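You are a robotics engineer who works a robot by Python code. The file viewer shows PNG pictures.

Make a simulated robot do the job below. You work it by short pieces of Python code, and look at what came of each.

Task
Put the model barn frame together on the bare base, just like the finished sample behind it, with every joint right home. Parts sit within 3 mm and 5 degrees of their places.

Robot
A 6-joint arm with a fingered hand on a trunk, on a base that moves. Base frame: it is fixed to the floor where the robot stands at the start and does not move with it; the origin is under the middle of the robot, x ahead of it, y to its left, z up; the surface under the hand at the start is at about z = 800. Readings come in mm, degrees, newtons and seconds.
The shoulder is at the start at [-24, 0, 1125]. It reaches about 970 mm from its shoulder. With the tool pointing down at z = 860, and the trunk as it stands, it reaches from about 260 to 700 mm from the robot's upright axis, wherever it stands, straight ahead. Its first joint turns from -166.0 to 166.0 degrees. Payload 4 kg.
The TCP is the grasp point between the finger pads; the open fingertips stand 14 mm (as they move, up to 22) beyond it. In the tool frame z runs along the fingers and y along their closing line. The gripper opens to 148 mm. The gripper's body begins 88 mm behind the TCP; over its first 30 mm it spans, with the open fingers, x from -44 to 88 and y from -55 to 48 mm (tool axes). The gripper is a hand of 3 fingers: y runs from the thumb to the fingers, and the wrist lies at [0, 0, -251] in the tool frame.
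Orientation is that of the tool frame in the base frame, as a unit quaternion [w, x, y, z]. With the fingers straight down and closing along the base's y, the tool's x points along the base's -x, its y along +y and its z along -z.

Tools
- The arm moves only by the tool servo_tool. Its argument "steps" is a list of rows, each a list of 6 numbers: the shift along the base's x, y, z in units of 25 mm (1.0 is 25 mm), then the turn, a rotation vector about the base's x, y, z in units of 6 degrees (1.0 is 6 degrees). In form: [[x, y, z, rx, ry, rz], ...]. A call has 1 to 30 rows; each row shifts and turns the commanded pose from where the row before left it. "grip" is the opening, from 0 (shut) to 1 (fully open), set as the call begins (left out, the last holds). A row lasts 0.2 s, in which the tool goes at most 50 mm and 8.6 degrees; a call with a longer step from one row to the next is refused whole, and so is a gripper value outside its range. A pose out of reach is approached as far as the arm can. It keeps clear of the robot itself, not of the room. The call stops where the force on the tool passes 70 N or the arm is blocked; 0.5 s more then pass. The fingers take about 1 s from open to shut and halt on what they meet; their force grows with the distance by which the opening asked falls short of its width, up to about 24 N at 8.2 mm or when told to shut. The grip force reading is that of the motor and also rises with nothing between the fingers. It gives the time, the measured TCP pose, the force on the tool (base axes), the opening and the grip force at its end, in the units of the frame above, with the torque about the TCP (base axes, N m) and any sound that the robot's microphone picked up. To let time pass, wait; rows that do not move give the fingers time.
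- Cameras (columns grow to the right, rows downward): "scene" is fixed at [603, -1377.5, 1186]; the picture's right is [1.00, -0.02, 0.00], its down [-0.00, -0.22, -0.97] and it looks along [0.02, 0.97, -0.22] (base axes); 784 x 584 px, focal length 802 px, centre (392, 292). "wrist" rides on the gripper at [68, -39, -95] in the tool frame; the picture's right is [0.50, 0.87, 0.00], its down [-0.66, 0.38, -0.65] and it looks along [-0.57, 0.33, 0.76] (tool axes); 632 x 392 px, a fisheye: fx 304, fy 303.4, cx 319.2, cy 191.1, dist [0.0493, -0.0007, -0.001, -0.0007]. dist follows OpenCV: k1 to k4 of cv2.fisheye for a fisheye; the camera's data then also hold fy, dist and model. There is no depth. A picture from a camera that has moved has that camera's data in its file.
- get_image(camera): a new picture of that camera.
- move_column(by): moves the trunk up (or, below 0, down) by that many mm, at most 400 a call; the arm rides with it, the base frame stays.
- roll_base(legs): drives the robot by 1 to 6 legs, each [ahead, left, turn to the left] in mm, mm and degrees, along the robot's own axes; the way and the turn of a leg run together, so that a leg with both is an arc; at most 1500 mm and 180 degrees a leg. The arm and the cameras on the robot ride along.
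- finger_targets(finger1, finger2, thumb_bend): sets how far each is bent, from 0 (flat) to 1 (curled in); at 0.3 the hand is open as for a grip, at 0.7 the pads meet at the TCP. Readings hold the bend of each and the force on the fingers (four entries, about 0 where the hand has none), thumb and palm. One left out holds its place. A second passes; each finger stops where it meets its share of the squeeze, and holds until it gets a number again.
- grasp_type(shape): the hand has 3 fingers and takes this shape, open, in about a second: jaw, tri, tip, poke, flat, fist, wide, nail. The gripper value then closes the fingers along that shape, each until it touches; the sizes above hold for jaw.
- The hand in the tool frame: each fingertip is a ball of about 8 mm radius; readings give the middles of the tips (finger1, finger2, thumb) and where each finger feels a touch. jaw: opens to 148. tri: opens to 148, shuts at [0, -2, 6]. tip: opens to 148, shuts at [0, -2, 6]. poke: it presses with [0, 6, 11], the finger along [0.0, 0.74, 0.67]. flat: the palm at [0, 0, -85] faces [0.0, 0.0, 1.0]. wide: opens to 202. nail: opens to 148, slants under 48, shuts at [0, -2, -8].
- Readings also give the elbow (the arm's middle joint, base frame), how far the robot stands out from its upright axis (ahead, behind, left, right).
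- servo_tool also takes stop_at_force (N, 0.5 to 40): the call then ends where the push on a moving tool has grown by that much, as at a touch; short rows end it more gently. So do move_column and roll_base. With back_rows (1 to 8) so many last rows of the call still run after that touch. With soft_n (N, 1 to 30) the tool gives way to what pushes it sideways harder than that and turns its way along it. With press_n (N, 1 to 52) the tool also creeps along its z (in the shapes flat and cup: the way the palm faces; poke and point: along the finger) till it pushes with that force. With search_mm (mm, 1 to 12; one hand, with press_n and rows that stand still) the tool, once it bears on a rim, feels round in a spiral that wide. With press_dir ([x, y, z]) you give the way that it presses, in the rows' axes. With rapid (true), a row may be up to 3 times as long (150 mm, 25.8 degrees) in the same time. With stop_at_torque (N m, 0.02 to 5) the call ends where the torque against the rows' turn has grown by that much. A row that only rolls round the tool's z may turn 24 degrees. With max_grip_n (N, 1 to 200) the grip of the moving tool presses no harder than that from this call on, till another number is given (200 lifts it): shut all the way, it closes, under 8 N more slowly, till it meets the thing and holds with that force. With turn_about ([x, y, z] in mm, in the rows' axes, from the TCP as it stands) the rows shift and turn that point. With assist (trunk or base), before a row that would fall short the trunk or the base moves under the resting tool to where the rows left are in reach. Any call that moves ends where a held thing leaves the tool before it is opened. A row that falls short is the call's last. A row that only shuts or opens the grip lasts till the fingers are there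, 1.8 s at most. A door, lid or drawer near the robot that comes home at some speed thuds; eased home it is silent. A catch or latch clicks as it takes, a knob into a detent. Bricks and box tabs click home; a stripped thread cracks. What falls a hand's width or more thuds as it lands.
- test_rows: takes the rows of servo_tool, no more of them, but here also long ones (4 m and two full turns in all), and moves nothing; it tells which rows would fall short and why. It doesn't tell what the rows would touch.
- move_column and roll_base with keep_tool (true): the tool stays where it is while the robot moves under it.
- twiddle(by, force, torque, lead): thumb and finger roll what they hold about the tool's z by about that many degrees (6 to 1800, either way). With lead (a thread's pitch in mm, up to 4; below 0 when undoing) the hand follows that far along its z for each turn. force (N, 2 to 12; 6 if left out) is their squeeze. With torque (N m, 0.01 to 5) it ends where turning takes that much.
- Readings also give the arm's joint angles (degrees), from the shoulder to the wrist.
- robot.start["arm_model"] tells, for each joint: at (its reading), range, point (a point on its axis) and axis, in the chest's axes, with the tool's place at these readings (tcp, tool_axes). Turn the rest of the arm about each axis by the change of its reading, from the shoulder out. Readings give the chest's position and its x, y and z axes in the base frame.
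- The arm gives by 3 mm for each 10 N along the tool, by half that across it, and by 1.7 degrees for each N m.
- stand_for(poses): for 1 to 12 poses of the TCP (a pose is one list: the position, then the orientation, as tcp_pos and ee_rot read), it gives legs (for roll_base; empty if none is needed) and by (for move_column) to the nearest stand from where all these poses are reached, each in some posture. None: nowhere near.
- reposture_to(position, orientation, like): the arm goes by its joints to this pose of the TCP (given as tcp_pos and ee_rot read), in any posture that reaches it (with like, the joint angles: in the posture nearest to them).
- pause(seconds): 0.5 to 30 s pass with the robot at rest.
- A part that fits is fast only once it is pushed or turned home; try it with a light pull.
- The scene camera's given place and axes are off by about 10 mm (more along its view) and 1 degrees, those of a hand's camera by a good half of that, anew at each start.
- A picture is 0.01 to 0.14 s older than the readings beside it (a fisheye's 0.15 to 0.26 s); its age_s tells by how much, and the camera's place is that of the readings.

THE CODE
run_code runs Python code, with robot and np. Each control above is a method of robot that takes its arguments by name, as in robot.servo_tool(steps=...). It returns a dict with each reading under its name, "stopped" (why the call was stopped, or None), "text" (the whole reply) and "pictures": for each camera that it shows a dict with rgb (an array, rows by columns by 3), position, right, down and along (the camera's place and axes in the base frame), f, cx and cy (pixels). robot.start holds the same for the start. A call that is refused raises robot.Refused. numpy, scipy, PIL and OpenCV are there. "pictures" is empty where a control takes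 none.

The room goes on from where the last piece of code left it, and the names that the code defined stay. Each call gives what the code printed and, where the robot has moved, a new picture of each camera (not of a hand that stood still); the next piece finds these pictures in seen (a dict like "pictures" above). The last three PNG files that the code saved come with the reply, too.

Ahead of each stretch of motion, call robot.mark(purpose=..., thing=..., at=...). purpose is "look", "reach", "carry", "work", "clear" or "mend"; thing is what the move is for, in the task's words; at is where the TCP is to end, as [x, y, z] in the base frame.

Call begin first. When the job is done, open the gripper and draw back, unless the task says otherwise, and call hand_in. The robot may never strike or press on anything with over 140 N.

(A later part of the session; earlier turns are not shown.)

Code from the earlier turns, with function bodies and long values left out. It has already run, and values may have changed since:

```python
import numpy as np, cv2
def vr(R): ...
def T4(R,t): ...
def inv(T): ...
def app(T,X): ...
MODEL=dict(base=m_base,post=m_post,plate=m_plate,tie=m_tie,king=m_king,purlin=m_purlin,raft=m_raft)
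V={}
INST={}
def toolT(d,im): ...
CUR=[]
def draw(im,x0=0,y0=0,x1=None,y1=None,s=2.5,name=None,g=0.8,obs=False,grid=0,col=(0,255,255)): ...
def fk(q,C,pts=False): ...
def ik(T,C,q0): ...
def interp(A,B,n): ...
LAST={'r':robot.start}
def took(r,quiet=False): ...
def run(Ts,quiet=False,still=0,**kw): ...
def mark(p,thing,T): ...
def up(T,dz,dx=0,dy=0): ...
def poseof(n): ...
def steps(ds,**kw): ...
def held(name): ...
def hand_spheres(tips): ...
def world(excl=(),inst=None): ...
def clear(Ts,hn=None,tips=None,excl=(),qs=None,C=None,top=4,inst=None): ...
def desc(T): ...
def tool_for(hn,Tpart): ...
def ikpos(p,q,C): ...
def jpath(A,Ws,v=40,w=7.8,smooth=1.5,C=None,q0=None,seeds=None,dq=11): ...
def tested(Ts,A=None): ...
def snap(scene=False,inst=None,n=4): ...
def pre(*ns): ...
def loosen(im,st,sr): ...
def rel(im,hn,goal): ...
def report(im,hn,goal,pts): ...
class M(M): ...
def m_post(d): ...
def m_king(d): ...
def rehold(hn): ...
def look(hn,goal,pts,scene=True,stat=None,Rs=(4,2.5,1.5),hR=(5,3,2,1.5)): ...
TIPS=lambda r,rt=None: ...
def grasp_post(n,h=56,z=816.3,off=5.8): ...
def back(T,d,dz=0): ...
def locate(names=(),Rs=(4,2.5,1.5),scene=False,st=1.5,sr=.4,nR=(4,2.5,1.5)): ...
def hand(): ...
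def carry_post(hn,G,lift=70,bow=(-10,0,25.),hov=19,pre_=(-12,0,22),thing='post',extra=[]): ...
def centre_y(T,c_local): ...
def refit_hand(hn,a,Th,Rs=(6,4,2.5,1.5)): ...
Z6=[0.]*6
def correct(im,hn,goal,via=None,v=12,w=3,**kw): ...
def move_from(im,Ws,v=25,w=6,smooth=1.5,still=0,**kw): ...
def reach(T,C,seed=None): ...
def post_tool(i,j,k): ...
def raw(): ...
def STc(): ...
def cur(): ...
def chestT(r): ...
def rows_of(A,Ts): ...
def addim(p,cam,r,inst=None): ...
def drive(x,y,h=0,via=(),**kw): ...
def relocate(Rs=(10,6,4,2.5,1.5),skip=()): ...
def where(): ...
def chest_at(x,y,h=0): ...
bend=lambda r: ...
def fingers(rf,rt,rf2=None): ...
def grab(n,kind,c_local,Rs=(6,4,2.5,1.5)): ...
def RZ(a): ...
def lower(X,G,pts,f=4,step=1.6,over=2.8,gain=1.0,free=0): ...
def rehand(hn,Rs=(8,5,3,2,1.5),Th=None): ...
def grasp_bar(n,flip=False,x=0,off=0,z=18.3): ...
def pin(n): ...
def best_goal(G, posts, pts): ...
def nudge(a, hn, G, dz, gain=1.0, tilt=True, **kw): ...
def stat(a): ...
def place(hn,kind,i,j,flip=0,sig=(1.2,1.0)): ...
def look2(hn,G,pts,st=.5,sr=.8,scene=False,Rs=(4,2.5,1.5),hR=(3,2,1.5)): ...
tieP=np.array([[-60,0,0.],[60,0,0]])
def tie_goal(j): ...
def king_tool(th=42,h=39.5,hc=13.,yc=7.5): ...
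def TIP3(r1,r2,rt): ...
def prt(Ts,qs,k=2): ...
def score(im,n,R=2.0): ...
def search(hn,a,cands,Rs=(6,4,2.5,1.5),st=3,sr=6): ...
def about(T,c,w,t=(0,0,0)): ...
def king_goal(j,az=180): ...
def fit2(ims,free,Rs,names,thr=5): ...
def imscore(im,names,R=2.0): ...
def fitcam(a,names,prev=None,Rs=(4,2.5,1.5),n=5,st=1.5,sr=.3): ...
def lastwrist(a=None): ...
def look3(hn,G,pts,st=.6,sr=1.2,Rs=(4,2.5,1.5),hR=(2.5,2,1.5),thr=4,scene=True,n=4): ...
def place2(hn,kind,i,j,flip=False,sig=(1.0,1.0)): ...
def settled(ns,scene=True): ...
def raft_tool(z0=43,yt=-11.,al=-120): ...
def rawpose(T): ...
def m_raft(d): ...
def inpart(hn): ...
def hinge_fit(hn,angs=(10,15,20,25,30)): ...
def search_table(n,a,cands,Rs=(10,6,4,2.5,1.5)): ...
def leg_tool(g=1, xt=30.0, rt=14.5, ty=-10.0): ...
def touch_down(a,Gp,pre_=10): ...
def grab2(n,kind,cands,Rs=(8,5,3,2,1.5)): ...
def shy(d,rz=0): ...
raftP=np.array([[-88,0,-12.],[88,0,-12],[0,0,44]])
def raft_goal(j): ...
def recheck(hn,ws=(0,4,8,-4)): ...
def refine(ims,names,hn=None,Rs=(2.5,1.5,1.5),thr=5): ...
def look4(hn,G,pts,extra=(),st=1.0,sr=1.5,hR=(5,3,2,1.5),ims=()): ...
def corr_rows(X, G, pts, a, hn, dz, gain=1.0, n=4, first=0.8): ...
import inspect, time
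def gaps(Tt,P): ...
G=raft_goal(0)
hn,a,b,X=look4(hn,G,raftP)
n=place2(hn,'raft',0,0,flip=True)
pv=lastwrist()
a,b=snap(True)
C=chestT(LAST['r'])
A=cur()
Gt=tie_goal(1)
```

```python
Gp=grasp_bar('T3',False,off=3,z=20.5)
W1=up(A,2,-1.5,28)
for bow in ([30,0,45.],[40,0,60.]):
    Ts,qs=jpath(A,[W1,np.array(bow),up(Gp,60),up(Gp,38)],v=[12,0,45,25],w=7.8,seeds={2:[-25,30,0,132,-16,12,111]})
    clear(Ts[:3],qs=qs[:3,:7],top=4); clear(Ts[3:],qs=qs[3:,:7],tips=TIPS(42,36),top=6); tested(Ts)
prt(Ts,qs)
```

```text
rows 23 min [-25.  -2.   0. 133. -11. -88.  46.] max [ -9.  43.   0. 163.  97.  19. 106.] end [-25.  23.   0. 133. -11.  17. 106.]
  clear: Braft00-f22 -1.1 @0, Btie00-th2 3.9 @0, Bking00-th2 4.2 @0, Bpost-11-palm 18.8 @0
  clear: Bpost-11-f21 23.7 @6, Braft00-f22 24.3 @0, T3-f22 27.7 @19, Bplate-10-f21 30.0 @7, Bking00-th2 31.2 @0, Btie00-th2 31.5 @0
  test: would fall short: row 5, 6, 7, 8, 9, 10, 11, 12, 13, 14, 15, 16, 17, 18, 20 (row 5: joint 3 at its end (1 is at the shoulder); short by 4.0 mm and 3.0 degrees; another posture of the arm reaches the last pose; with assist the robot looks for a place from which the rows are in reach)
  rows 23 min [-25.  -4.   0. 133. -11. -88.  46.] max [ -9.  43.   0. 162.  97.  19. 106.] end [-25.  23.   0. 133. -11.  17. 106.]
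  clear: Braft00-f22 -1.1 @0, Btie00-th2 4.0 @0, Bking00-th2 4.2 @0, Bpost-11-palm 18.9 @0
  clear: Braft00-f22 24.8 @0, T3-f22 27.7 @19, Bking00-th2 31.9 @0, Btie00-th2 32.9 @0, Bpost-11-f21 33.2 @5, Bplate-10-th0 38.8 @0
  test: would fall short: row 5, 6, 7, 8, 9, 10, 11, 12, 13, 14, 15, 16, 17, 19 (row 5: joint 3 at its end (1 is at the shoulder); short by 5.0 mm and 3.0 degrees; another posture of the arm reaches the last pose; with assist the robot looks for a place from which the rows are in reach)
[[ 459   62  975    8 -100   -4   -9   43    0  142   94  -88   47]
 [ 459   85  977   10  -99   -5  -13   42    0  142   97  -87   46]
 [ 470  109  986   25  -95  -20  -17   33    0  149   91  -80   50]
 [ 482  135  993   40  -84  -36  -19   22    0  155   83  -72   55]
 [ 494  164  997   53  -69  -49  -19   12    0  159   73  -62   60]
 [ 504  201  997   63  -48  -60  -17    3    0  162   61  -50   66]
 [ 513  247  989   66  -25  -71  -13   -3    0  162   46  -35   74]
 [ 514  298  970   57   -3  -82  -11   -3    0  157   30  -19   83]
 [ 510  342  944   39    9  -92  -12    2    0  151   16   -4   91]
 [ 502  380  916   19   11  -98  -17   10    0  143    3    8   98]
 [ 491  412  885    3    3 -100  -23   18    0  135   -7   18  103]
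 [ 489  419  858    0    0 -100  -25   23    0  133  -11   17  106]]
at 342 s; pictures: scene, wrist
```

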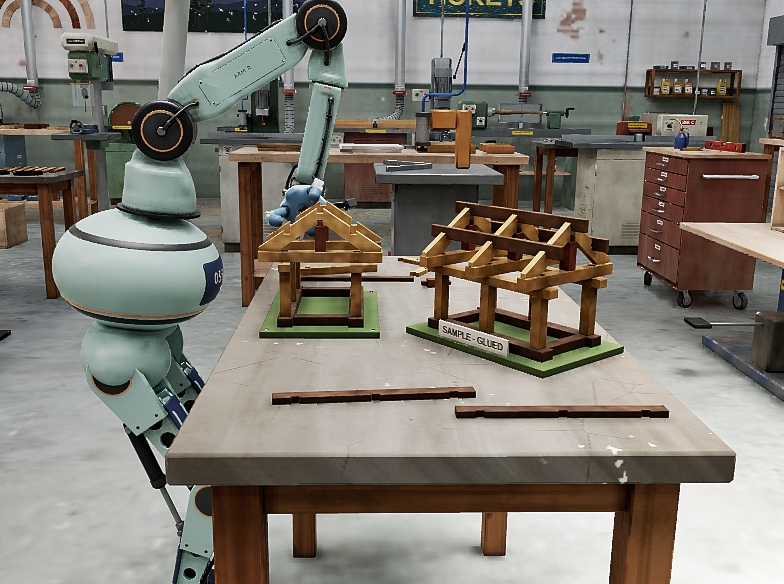

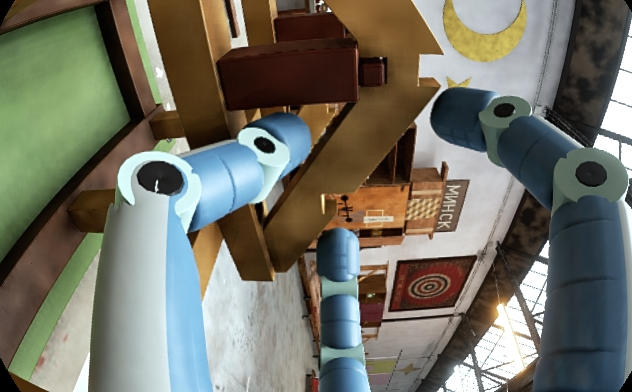

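```python
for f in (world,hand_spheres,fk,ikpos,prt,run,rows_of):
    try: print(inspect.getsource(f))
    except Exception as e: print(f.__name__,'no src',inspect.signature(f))
am=robot.start['arm_model']; print([j['range'] for j in am['joints']] if 'joints' in am else am.keys())
t0=time.time(); 
for i in range(200): fk(qs[0,:7],C)
print((time.time()-t0)/200, len(world((),None)))
```

```text
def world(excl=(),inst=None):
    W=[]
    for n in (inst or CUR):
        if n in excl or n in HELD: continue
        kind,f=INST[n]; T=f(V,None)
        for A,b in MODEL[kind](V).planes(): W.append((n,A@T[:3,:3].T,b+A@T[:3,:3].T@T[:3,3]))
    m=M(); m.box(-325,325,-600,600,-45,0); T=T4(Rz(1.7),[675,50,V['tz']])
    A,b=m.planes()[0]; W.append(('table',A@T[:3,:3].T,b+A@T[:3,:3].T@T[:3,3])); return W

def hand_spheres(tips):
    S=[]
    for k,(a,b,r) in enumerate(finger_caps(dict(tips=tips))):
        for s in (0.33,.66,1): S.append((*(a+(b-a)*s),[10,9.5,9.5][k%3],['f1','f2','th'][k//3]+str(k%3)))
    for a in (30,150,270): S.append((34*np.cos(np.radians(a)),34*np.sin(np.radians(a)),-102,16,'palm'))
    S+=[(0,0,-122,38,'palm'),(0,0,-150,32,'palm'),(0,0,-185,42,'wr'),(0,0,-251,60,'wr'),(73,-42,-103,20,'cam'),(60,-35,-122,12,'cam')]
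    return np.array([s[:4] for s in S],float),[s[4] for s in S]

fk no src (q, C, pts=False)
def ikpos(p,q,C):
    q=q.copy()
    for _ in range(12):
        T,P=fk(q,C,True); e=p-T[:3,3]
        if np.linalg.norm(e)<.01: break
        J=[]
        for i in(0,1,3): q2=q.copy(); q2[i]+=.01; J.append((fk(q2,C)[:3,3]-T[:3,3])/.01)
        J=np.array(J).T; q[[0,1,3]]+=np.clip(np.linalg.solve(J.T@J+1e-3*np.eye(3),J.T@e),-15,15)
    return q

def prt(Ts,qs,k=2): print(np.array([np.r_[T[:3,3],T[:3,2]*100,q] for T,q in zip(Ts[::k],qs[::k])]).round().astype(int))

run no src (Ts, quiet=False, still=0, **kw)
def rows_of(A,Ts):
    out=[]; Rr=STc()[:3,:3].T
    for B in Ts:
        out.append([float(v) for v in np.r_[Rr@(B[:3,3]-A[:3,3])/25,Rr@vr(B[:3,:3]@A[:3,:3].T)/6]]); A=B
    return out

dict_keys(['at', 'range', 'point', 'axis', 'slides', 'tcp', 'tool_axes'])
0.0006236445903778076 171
at 342 s; pictures: none, as the robot has not moved
```

```python
from scipy.optimize import least_squares
print(am['range'])
LIM=np.array(am['range'],float)
def cloud(tips,hn):
    S,lab=hand_spheres(tips)
    if hn is not None:
        kind,Th=(INST[hn][0],held(hn)) if isinstance(hn,str) else hn
        E=app(Th,np.array(MODEL[kind](V).E)); P=np.concatenate([E[:,0]+(E[:,1]-E[:,0])*s for s in np.linspace(0,1,9)])
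        keep=[]; 
        for p in P:
            if not keep or np.min(np.linalg.norm(np.array(keep)-p,axis=1))>9: keep.append(p)
        S=np.vstack([S,np.c_[np.array(keep),np.full(len(keep),2.)]])
    return S
def packW(excl=()):
    W=[w for w in world(excl) if w[0][0]!='S' or w[0].startswith(('Spurlin','Stie','Sraft'))]; m=max(len(w[2]) for w in W)
    A=np.zeros((len(W),m,3)); b=np.full((len(W),m),1e4)
    for i,(n,A_,b_) in enumerate(W): A[i,:len(b_)]=A_; b[i,:len(b_)]=b_
    return A.astype(np.float32),b.astype(np.float32)
def dists(X,Wp):
    A,b=Wp; h=(X[...,:3].reshape(-1,3).astype(np.float32)@A.reshape(-1,3).T).reshape(-1,*b.shape)-b
    hm=h.max(-1); d=np.where(hm>0,np.sqrt((np.maximum(h,0)**2).sum(-1)),hm).min(-1).reshape(X.shape[:-1])
    return d-X[...,3]
JI=[0,1,3,4,5,6]
def optq(q0,q1,C,tips,hn=None,excl=(),marg=30,n=14,K=3,init=None,wrot=4.,d0=None,d1=None,it=25):
    S=cloud(tips,hn); Wp=packW(excl); ss=np.linspace(0,1,n+1); B=np.array([np.sin((k+1)*np.pi*ss) for k in range(K)]).T
    q0=np.array(q0,float); q1=np.array(q1,float)
    def Q(c,ss=ss,B=B):
        q=q0+(q1-q0)*ss[:,None]; q[:,JI]+=B@c.reshape(K,6); return q
    def pts(q):
        T,P=fk(q,C,True); return T,np.vstack([np.c_[app(T,S[:,:3]),S[:,3]]]+[np.r_[P[4]+(P[2]-P[4])*s,48] for s in(.15,.4,.7)])
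    e0=dists(pts(q0)[1][None],Wp).min(); e1=dists(pts(q1)[1][None],Wp).min()
    need=np.minimum(marg,np.minimum(e0+ss*n*8,e1+(1-ss)*n*8))
    def res(c):
        q=Q(c); F=[pts(x) for x in q]; T=np.array([f[0] for f in F]); X=np.array([f[1] for f in F])
        dp=np.diff(T[:,:3,3],axis=0); dr=np.array([vr(T[i+1,:3,:3]@T[i,:3,:3].T) for i in range(n)]); dq=np.diff(q,axis=0)
        d=dists(X,Wp); pen=np.maximum(need[:,None]-d,0); pen=np.sqrt((pen**2).sum(1)+1e-9)
        lim=np.maximum(q-(LIM[:,1]-3),0)+np.maximum((LIM[:,0]+3)-q,0)
        return np.r_[dp.ravel(),wrot*dr.ravel(),1.5*dq.ravel(),3*pen[1:-1],40*lim[1:-1][:,JI].ravel()]
    o=least_squares(res,np.zeros(K*6) if init is None else init,diff_step=None,x_scale=10,max_nfev=it,jac=lambda c:np.array([(res(c+.15*e)-r0)/.15 for r0 in [res(c)] for e in np.eye(K*6)]).T)
    s2=np.linspace(0,1,41); print('  cost',round(o.cost),'ends',round(e0,1),round(e1,1))
    return Q(o.x,s2,np.array([np.sin((k+1)*np.pi*s2) for k in range(K)]).T)
def qpath(legs,C,v,w=7.8,dq=11,smooth=1.5):
    # legs: list of arrays of joint rows; time them, smooth the corners, give the poses
    K=10; Q=[legs[0][0]]
    for L,vv in zip(legs,v):
        F=[fk(q,C) for q in L]
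        t=np.r_[0,np.cumsum([max(np.linalg.norm(F[i+1][:3,3]-F[i][:3,3])/vv,np.linalg.norm(vr(F[i+1][:3,:3]@F[i][:3,:3].T))/w,np.abs(L[i+1]-L[i]).max()/dq,1e-3) for i in range(len(L)-1)])]
        n=int(np.ceil(t[-1]*K)); tt=np.arange(1,n+1)/n*t[-1]; Q+=list(np.stack([np.interp(tt,t,L[:,i]) for i in range(7)],1))
    X=np.array(Q); m=max(1,int(smooth*K)); X=np.vstack([[X[0]]*(m-1),X,[X[-1]]*(m-1)])
    X=np.stack([np.convolve(X[:,i],np.ones(m)/m,'valid') for i in range(7)],1)
    n=int(np.ceil((len(X)-1)/K)); ii=np.arange(1,n+1)/n*(len(X)-1); X=np.stack([np.interp(ii,np.arange(len(X)),X[:,i]) for i in range(7)],1)
    print('  rows',n,'min',X.min(0).round(),'max',X.max(0).round(),'end',X[-1].round())
    return [fk(x,C) for x in X],X
def line(A,B,C,q,n=6):
    out=[]
    for T in [A]+interp(A,B,n): q,e=ik(T,C,q); out.append(q); assert e<.5,('reach',e,q)
    return np.array(out)
t0=time.time()
qa=np.array(LAST['r']['joint angles']); L1=line(A,W1,C,qa)
L3=line(up(Gp,60),up(Gp,38),C,[-25,23,0,133,-11,17,106])
L2=optq(L1[-1],L3[0],C,TIPS(42,36),marg=32); print(time.time()-t0)
Ts,qs=qpath([L1,L2,L3],C,[12,45,25]); clear(Ts[3:],qs=qs[3:],tips=TIPS(42,36),top=6); tested(Ts); prt(Ts,qs)
```

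```text
[[-164.0, 164.0], [-84.0, 118.0], [0.0, 0.0], [2.0, 147.0], [-164.0, 164.0], [-115.0, 115.0], [-172.0, 172.0]]
  cost 17177 ends 17.5 48.7
8.633089542388916
  rows 22 min [-28.  19.   0. 133. -11. -88.  28.] max [ -9.  43.   0. 144. 100.  19. 106.] end [-25.  23.   0. 133. -11.  17. 106.]
  clear: T3-f22 27.7 @18, Bplate10-th1 28.8 @2, Bplate-10-f22 30.7 @4, Bpost-11-f22 31.1 @3, Bpost11-th1 34.4 @1, U3-f22 34.7 @13
  test: every row is in reach
[[ 459   62  975    8 -100   -4   -9   43    0  142   94  -88   47]
 [ 459   85  977    9  -99   -5  -13   42    0  141   98  -87   46]
 [ 479  137  983   18  -95  -24  -21   32    0  143  100  -78   37]
 [ 497  188  969   28  -85  -45  -27   25    0  144  100  -67   30]
 [ 516  232  937   36  -68  -63  -27   22    0  144   95  -54   28]
 [ 536  266  901   40  -48  -78  -23   21    0  144   83  -40   32]
 [ 545  295  876   40  -24  -88  -17   21    0  144   64  -25   41]
 [ 536  326  867   33   -4  -94  -13   20    0  144   43  -12   53]
 [ 516  362  868   20    8  -98  -14   19    0  141   22    0   70]
 [ 495  400  873    5    8 -100  -20   19    0  137    2   13   90]
 [ 489  419  866    0    0 -100  -25   22    0  133  -10   19  105]]
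at 342 s; pictures: scene, wrist
```

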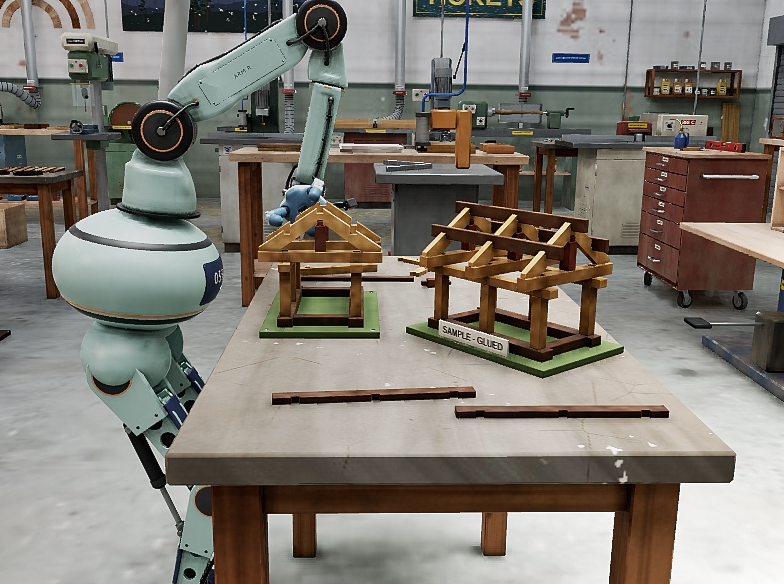

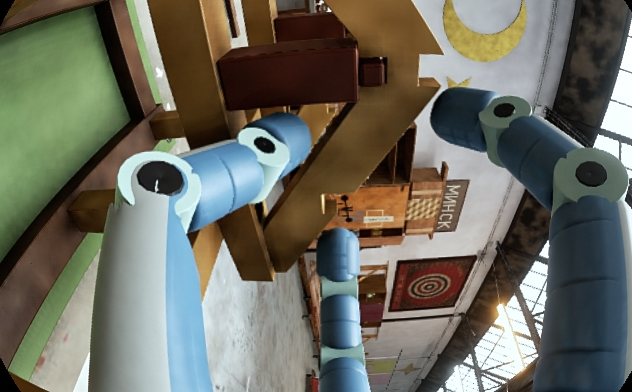

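```python
W1=up(A,0.3,-1.0,28); L1=line(A,W1,C,qa)
L2=optq(L1[-1],L3[0],C,TIPS(42,36),marg=34)
Ts,qs=qpath([L1,L2,L3],C,[12,45,25]); c=clear(Ts[3:],qs=qs[3:],tips=TIPS(42,36),top=6); ok=tested(Ts)
if ok and c>20:
    r=run(Ts[:4]); hand()
    mark('reach','tie beam',Gp)
    r=took(robot.servo_tool(steps=rows_of(Ts[3],Ts[4:])+[Z6]*2,grip=(2*36-16)/148)); hand()
    old={k:V[k] for k in ('T3.x','T3.y','T3.a')}
    a=locate(['T3'],Rs=(5,3,2,1.5),nR=(5,3,2,1.5)); print({k:round(V[k]-old[k],2) for k in old})
    draw(a,name='t3.png')
```

```text
cost 17302 ends 17.1 48.7
  rows 22 min [-27.  18.   0. 133. -11. -88.  27.] max [ -9.  43.   0. 144. 101.  19. 106.] end [-25.  23.   0. 133. -11.  17. 106.]
  clear: T3-f22 27.7 @18, Bplate10-th1 30.5 @2, Bplate-10-f22 32.5 @4, Bpost-11-f22 32.9 @3, Bpost11-th1 34.8 @1, U3-f22 38.3 @13
  test: every row is in reach
t 342.8 stop None tcp [466.7, 112.0, 983.6] F [0.1, -0.2, 0.3] Tq [0.01, 0.03, -0.02] grip 41.7 0.1
  bend [0.51, 0.51, 0.62] forces [0.0, 0.1, 0.0, 0.0, 0.0, 0.1] tips [[37.3, 22.0, 7.0], [-38.6, 21.6, 6.4], [0.1, -21.4, 5.7]] touch None
t 347.0 stop None tcp [487.9, 419.1, 859.8] F [-0.9, -0.4, 0.1] Tq [-0.01, -0.03, -0.02] grip 57.1 0.1
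  bend [0.55, 0.55, 0.54] forces [0.1, 0.1, 0.1, 0.0, 0.0, 0.0] tips [[32.2, 17.8, 6.3], [-31.0, 17.4, 6.7], [0.8, -36.3, 6.0]] touch None
n 743 med 0.123 step 0.001
im201.0=-0.52(0.22)  im201.1=-1.19(0.11)  im201.2=-0.30(0.12)  im201.3=-0.06(0.04)  im201.4=0.05(0.05)  im201.5=0.15(0.04)
n 272 med 0.175 step 0.001
T3.x=488.47(0.04)  T3.y=421.76(0.03)  T3.a=19.34(0.03)
{'T3.x': np.float64(0.53), 'T3.y': np.float64(0.36), 'T3.a': np.float64(0.07)}
at 347 s; pictures: scene, wrist, t3.png
```

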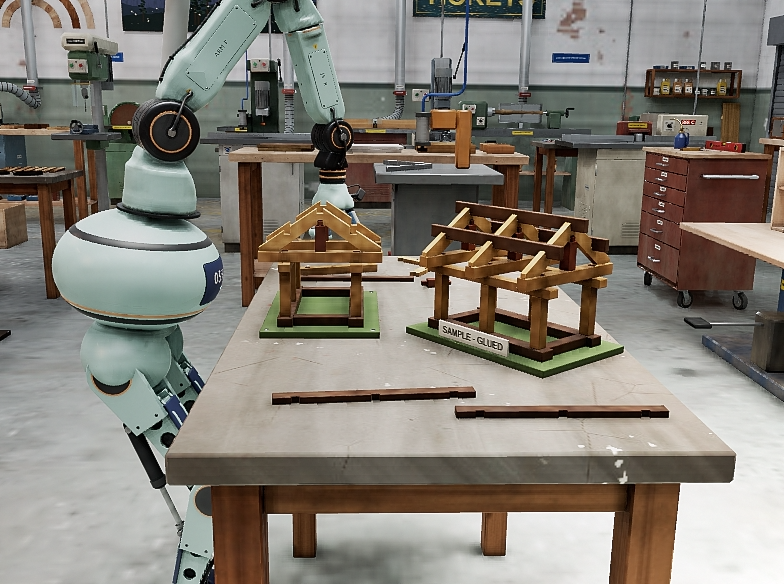

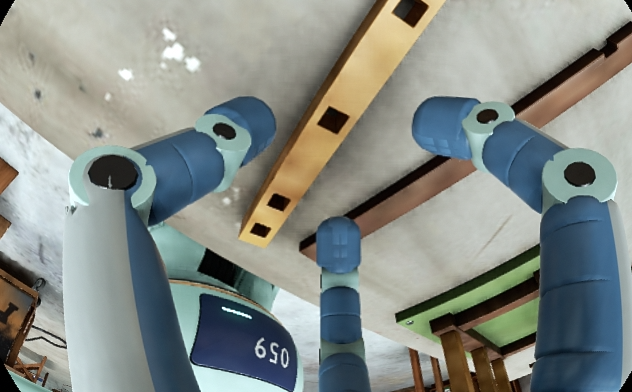

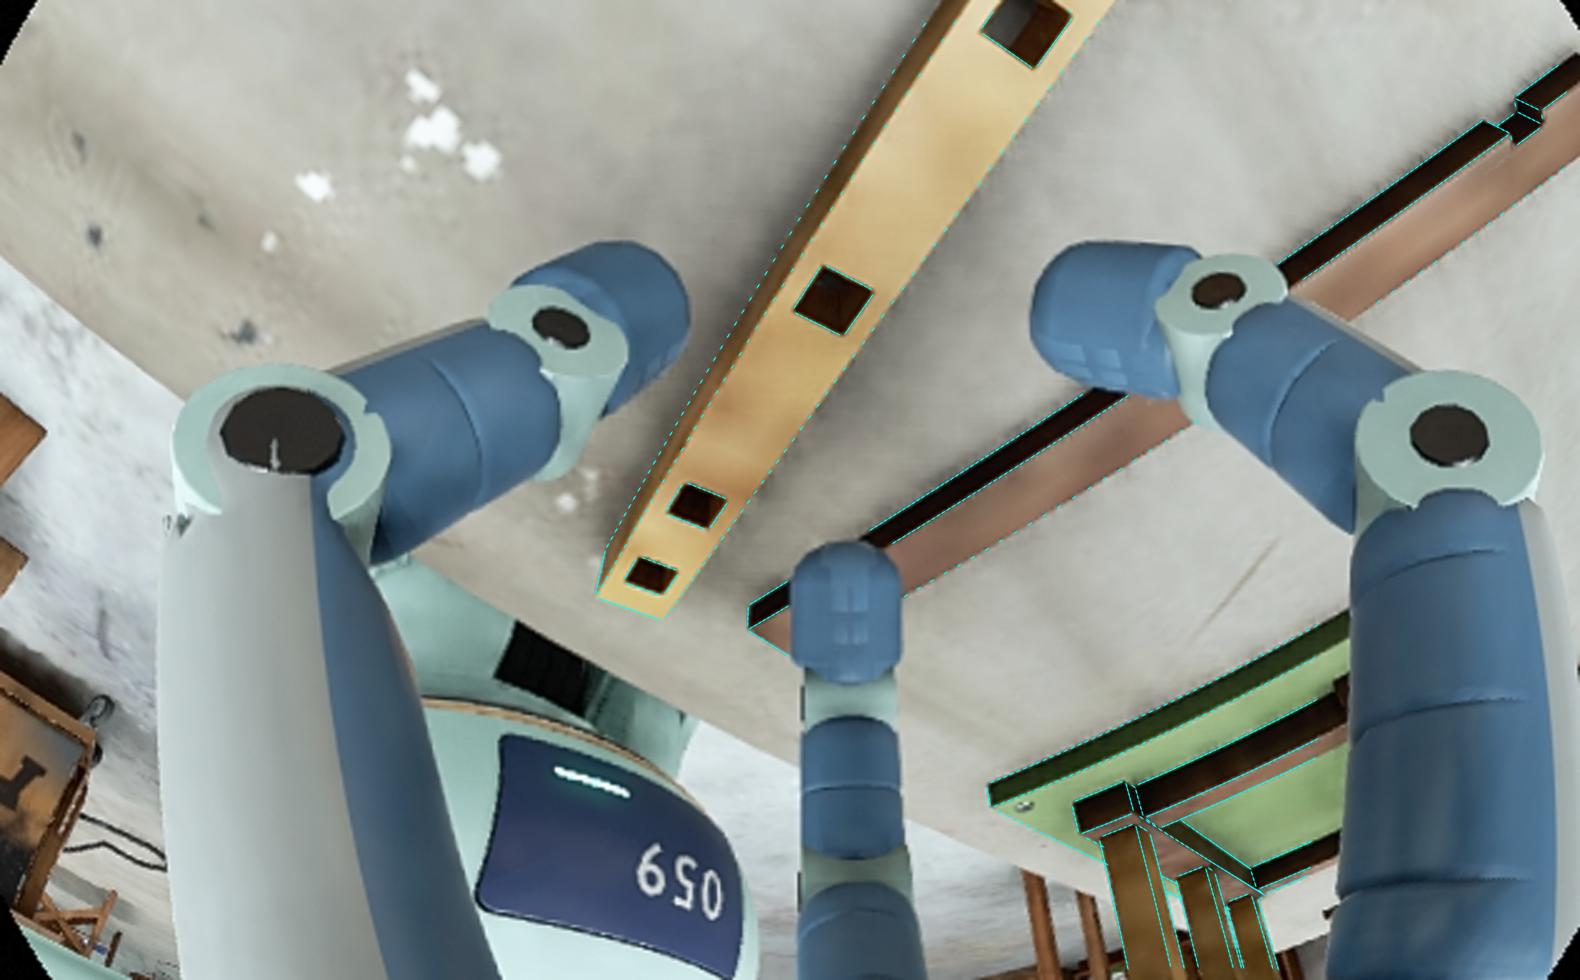

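```python
Gp=grasp_bar('T3',False,off=4,z=20.3)
r=move_from(a,[up(Gp,14),Gp],v=[20,10],still=2,stop_at_force=6); hand()
pv=lastwrist(); a=snap(); fitcam(a,list(CUR),pv,n=2); Tt=toolT(V,a); print(desc(inv(Gp)@Tt), app(inv(poseof('T3'))@Tt,LAST['r']['fingertips']).round(1).tolist())
if LAST['r']['stopped'] is None and max(LAST['r']['finger forces'])<1:
    fingers(24,11)
    hn,a=grab2('T3','tie',[lambda T:T]+[(lambda T,d=d,w=w: T4(np.eye(3),[0,d,0])@about(T,[0,0,12],[w,0,0])) for d in(2,4) for w in(0,6,-6)])
    draw(a,name='t3.png')
```

```text
t 349.2 stop None tcp [488.7, 418.4, 821.1] F [-1.1, 0.0, -0.9] Tq [0.01, -0.01, -0.04] grip 57.1 0.0
  bend [0.55, 0.55, 0.54] forces [0.0, 0.0, 0.0, 0.0, 0.0, 0.1] tips [[32.2, 17.8, 6.3], [-31.0, 17.4, 6.7], [0.8, -36.3, 6.0]] touch None
n 901 med 0.139 step 0.0
  cam scores [703, 702] [-0.62 -1.86 -1.33  0.05  0.02  0.17]
[-0.22 -1.34 -0.67] rot [ 0.11 -0.2  -0.01] [[32.0, -20.4, 14.5], [-31.2, -20.1, 14.3], [0.6, 33.7, 15.0]]
t 350.5 stop None tcp [488.7, 418.4, 821.5] F [-0.2, 1.9, -0.2] Tq [0.03, -0.05, 0.0] grip 22.3 16.6
  bend [0.59, 0.59, 0.69] forces [8.6, 8.4, 0.0, 0.0, 17.0, 0.1] tips [[21.2, 16.8, 7.5], [-21.5, 17.2, 6.6], [0.4, -13.1, 6.8]] touch [[21.9, 11.2, 6.9], [-21.6, 11.6, 5.9], [0.0, -8.2, 7.2]]
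n 527 med 0.111 step 0.0
  cam scores [441, 441] [-0.51 -2.23 -1.36  0.01  0.04  0.18]
  scores [220, 220, 220, 220, 220, 220, 92]
n 301 med 0.187 step 0.003
  shifted [ 0.62 -3.41  0.41] rot [ 1.98 -0.03  0.72] z 21.410312112068254
  tips in part [[20.3, -15.5, 14.0], [-22.4, -15.3, 15.0], [-0.2, 14.7, 13.7]] touch [[21.0, -9.9, 14.4], [-22.5, -9.7, 15.5], [-0.6, 9.8, 13.5]]
at 350 s; pictures: scene, wrist, t3.png
```

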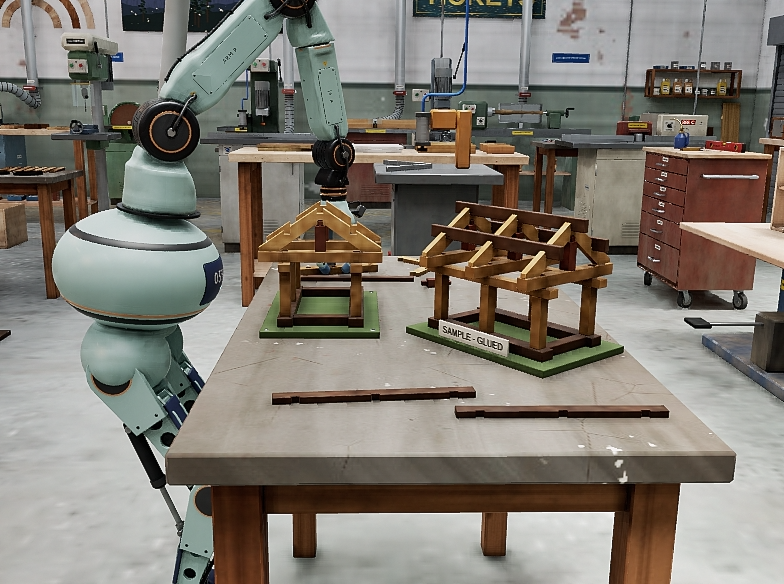

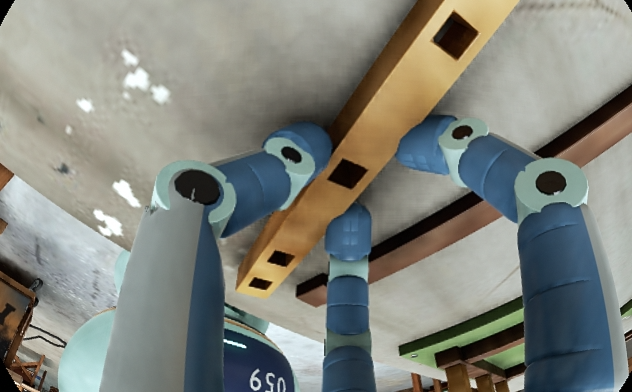

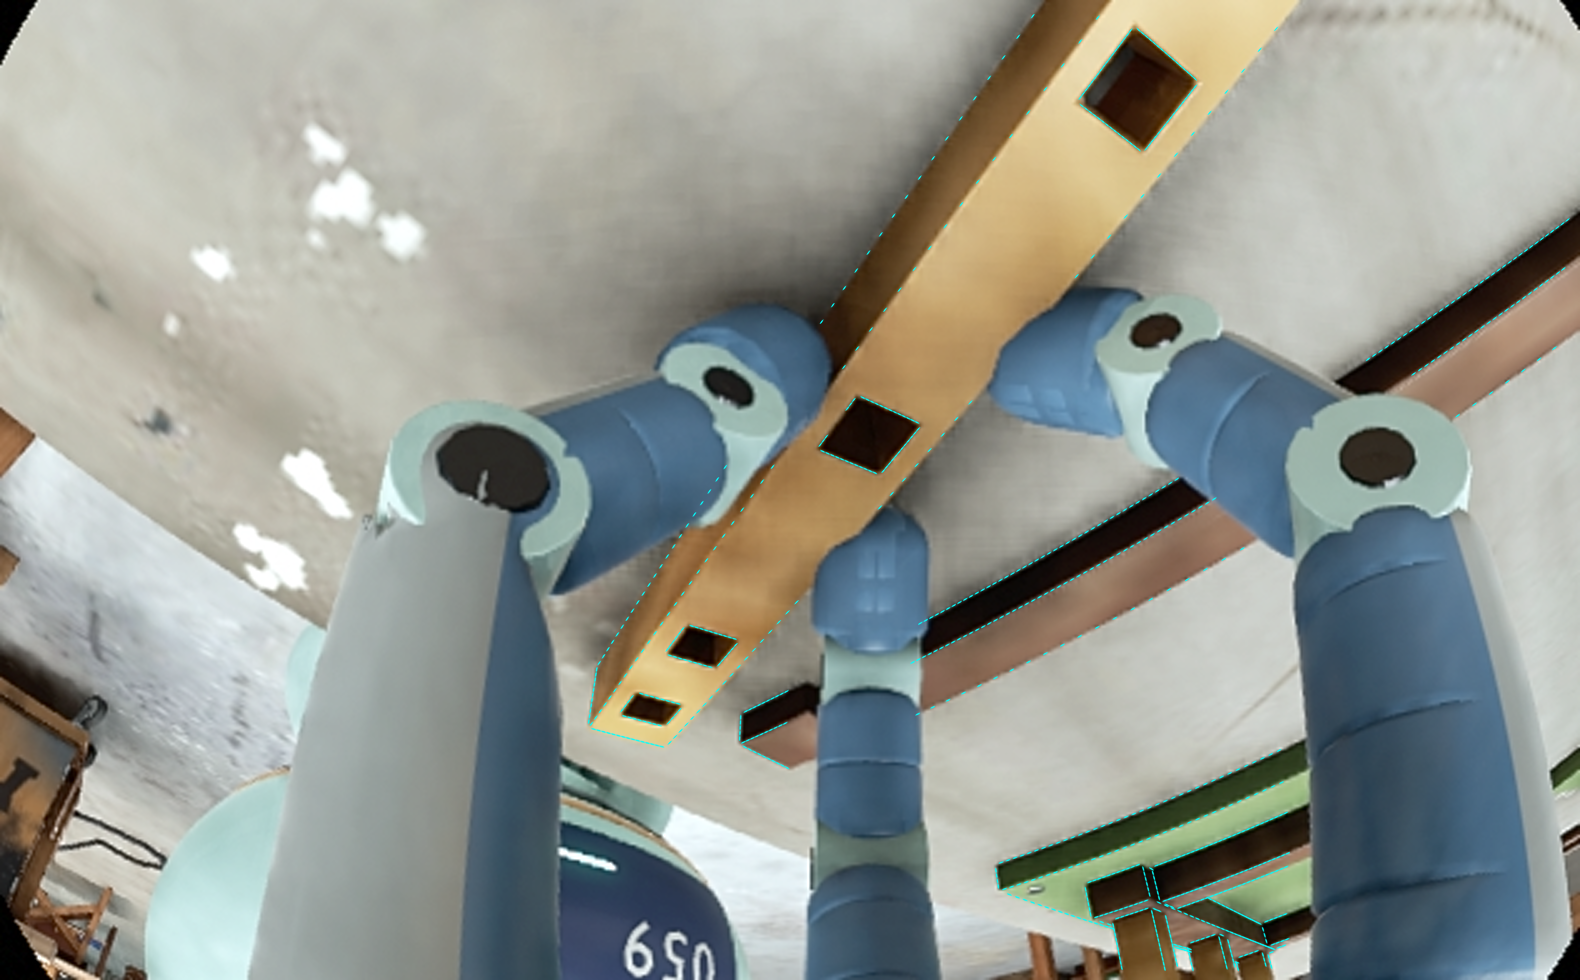

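```python
def plan(Ws_start,Ws_end,qend,tips=None,hn=None,excl=(),marg=30,v=(18,42,20),w=7.8,A=None,q0=None,C=None,**kw):
    A=cur() if A is None else A; C=chestT(LAST['r']) if C is None else C; q=np.array(LAST['r']['joint angles'] if q0 is None else q0,float)
    tips=LAST['r']['fingertips'] if tips is None else tips
    L1=line(A,Ws_start,C,q); L3=line(Ws_end[0],Ws_end[1],C,qend)
    L2=optq(L1[-1],L3[0],C,tips,hn,excl,marg,**kw)
    Ts,qs=qpath([L1,L2,L3],C,v,w); c=clear(Ts[2:],hn,tips=tips,qs=qs[2:],C=C,excl=excl,top=6)
    return Ts,qs,c
G=tie_goal(1); Tg=tool_for(hn,G); A=cur(); print(desc(Tg))
Ts,qs,c=plan(up(A,25),[up(Tg,38,0,3),up(Tg,20)],[21,9,0,133,5,30,63],hn=hn,excl=[hn],marg=28,v=(14,42,16)); ok=tested(Ts); prt(Ts,qs)
```

```text
tenons [[0.29, 0.13], [0.13, -0.0]]
[491.16 153.83 942.51] rot [178.08   1.49  -0.14]
  cost 3805 ends 20.9 25.4
  rows 12 min [-24.   3.   0. 132. -14.  13.  70.] max [ 19.  29.   0. 137.   1.  36. 109.] end [ 19.   6.   0. 133.   1.  33.  70.]
  clear: Bpost11-held 11.4 @9, Bpost-11-held 11.4 @9, Bplate10-held 20.0 @9, Bplate-10-held 20.0 @9, U3-held 25.9 @0, Bpost-11-f22 31.7 @9
  test: every row is in reach
[[ 490  418  824    0    0 -100  -24   29    0  132  -14   13  109]
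 [ 491  403  855    0   -1 -100  -23   23    0  133  -10   17  104]
 [ 492  337  898   -1   -2 -100  -13   15    0  136   -6   23   95]
 [ 494  268  939   -1   -2 -100   -1    7    0  136   -3   29   86]
 [ 493  198  976    0   -3 -100   11    3    0  134    0   36   76]
 [ 491  155  968    0   -3 -100   19    5    0  133    1   34   70]]
at 350 s; pictures: scene, wrist
```

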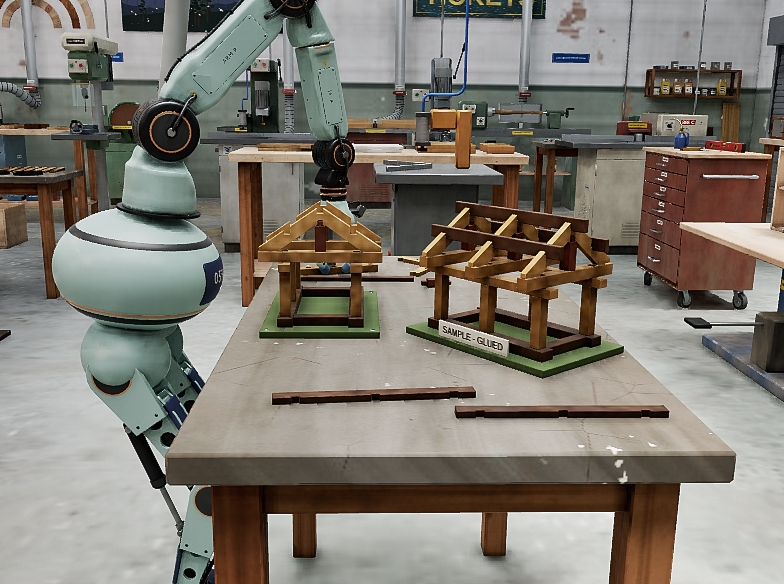

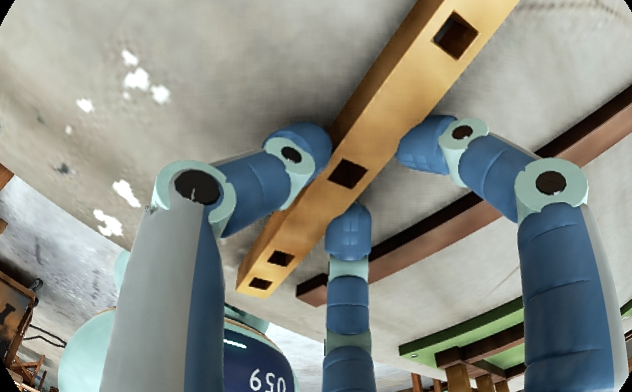

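```python
mark('carry','tie beam',Tg)
r=run(Ts,still=2); hand()
hn,a,b,X=look3(hn,G,tieP,st=1.5,sr=2.5,hR=(5,3,2,1.5),scene=False,thr=7)
draw(a,name='t3.png')
```

```text
t 353.4 stop None tcp [490.2, 153.6, 967.3] F [0.1, -0.4, 0.0] Tq [-0.01, 0.01, 0.01] grip 21.6 21.6
  bend [0.59, 0.6, 0.68] forces [11.0, 11.0, 0.1, 0.0, 22.0, 0.0] tips [[21.9, 16.3, 7.2], [-20.5, 17.4, 6.8], [0.4, -13.1, 6.8]] touch [[21.8, 10.9, 6.6], [-21.3, 11.9, 6.2], [0.4, -8.6, 6.8]]
n 1234 med 0.271 step 0.003
  cam scores [722, 722, 722, 722] [-0.68 -0.13 -2.22  0.15  0.02  0.14]
n 304 med 0.185 step 0.003
  rel [-0.5  -0.14 24.65] rot [ 1.07  0.6  -0.22]  pts [[-0.49, 0.08, 25.28], [-0.5, -0.36, 24.02]]
  moved in hand [0.07 0.07 0.05] rot [0.97 0.65 0.14]
at 353 s; pictures: scene, wrist, t3.png
```

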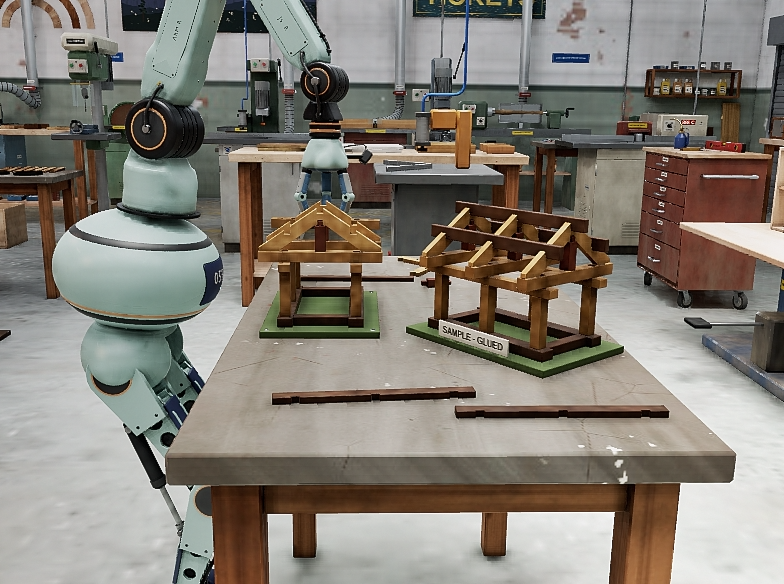

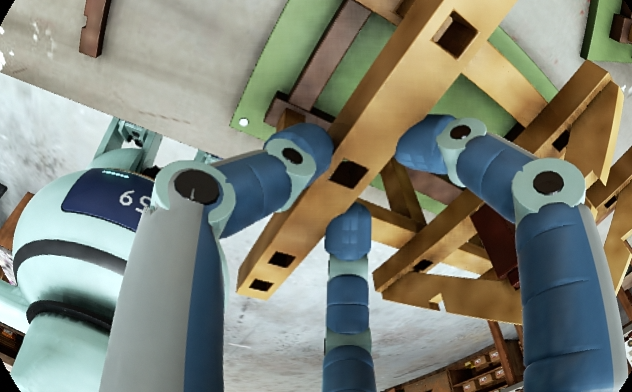

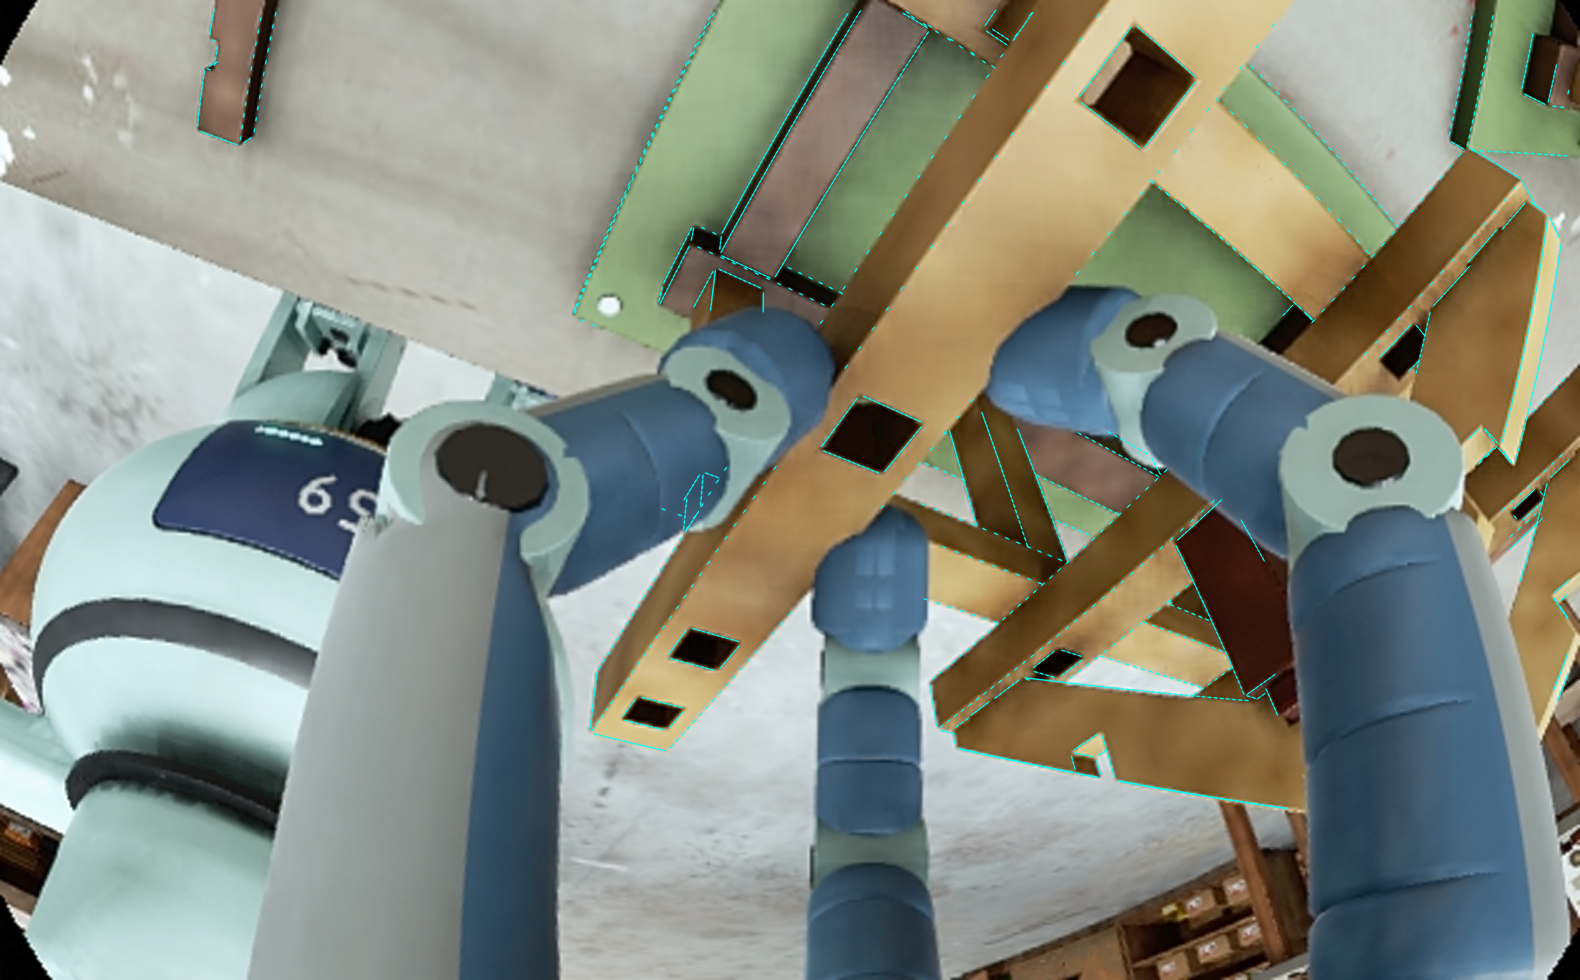

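```python
r=nudge(a,hn,G,14)
hn,a,b,X=look3(hn,G,tieP,scene=False,thr=7)
draw(a,name='t3.png')
```

```text
t 354.3 stop None tcp [490.3, 154.0, 955.9] F [0.0, 0.1, -0.5] Tq [-0.01, -0.01, -0.01] grip 21.6 21.8
n 1174 med 0.265 step 0.001
  cam scores [700, 699, 699, 698] [-1.38 -0.88 -2.28  0.13  0.03  0.19]
n 301 med 0.171 step 0.003
  rel [-0.85  0.24 13.77] rot [ 0.07 -0.15  0.31]  pts [[-0.84, -0.09, 13.62], [-0.85, 0.57, 13.93]]
  moved in hand [-0.   -0.02 -0.02] rot [ 0.01  0.01 -0.02]
at 354 s; pictures: scene, wrist, t3.png
```

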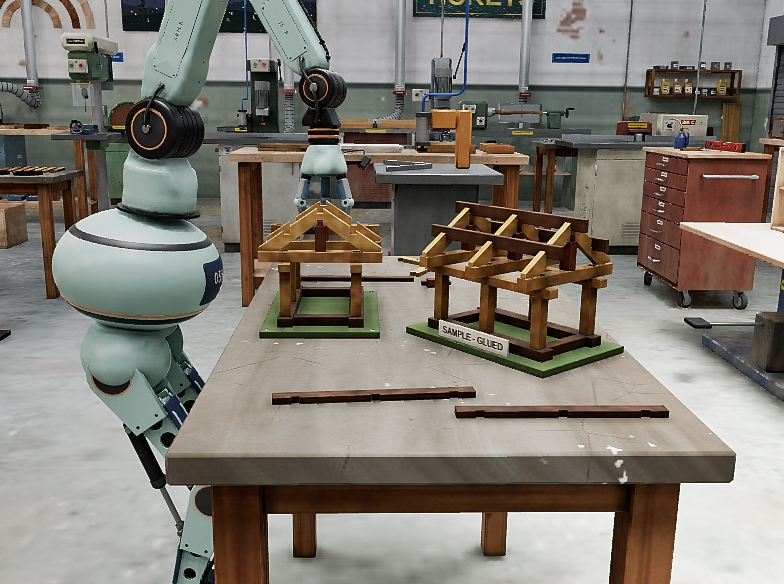

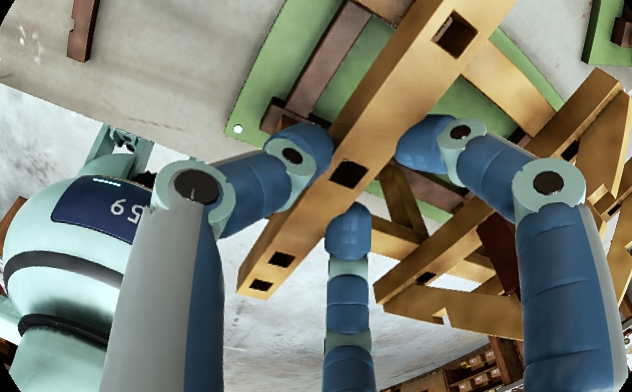

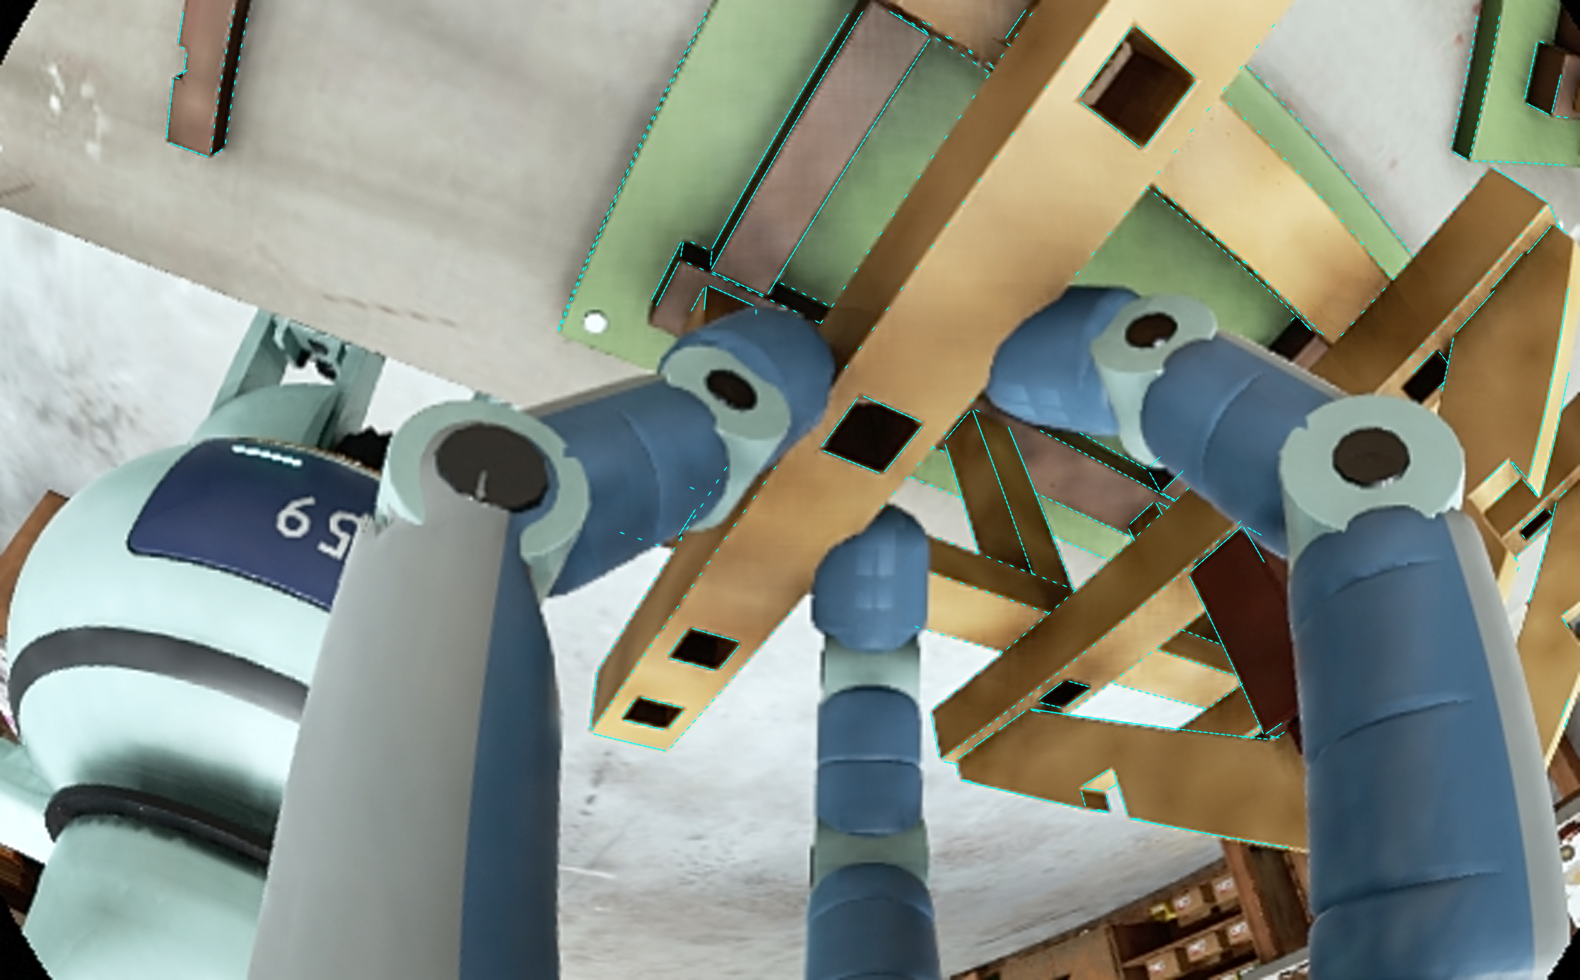

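```python
rows=corr_rows(X,G,tieP,a,hn,0.8,n=8,first=.6)
r=took(robot.servo_tool(steps=rows+[Z6]*2,stop_at_force=3)); hand()
hn,a,b,X=look3(hn,G,tieP,scene=False,thr=7)
draw(a,name='t3.png')
```

```text
t 356.7 stop None tcp [491.9, 156.1, 941.8] F [-0.7, -0.2, 1.3] Tq [-0.03, -0.01, -0.02] grip 21.5 21.9
  bend [0.59, 0.6, 0.68] forces [11.3, 11.3, 0.1, 0.1, 22.0, 0.0] tips [[21.9, 16.3, 7.2], [-20.5, 17.4, 6.8], [0.4, -13.1, 6.8]] touch [[22.0, 10.7, 7.3], [-21.4, 11.7, 6.1], [-0.4, -8.6, 6.7]]
n 1069 med 0.26 step 0.001
  cam scores [656, 656, 655, 655] [-1.28  0.39 -2.32  0.14  0.07  0.23]
n 305 med 0.147 step 0.001
  rel [ 0.34  0.42 -0.05] rot [-0.32  0.01 -0.15]  pts [[0.34, 0.58, -0.04], [0.34, 0.26, -0.06]]
  moved in hand [ 0.07 -0.12  0.18] rot [-0.34 -0.27  0.  ]
at 357 s; pictures: scene, wrist, t3.png
```

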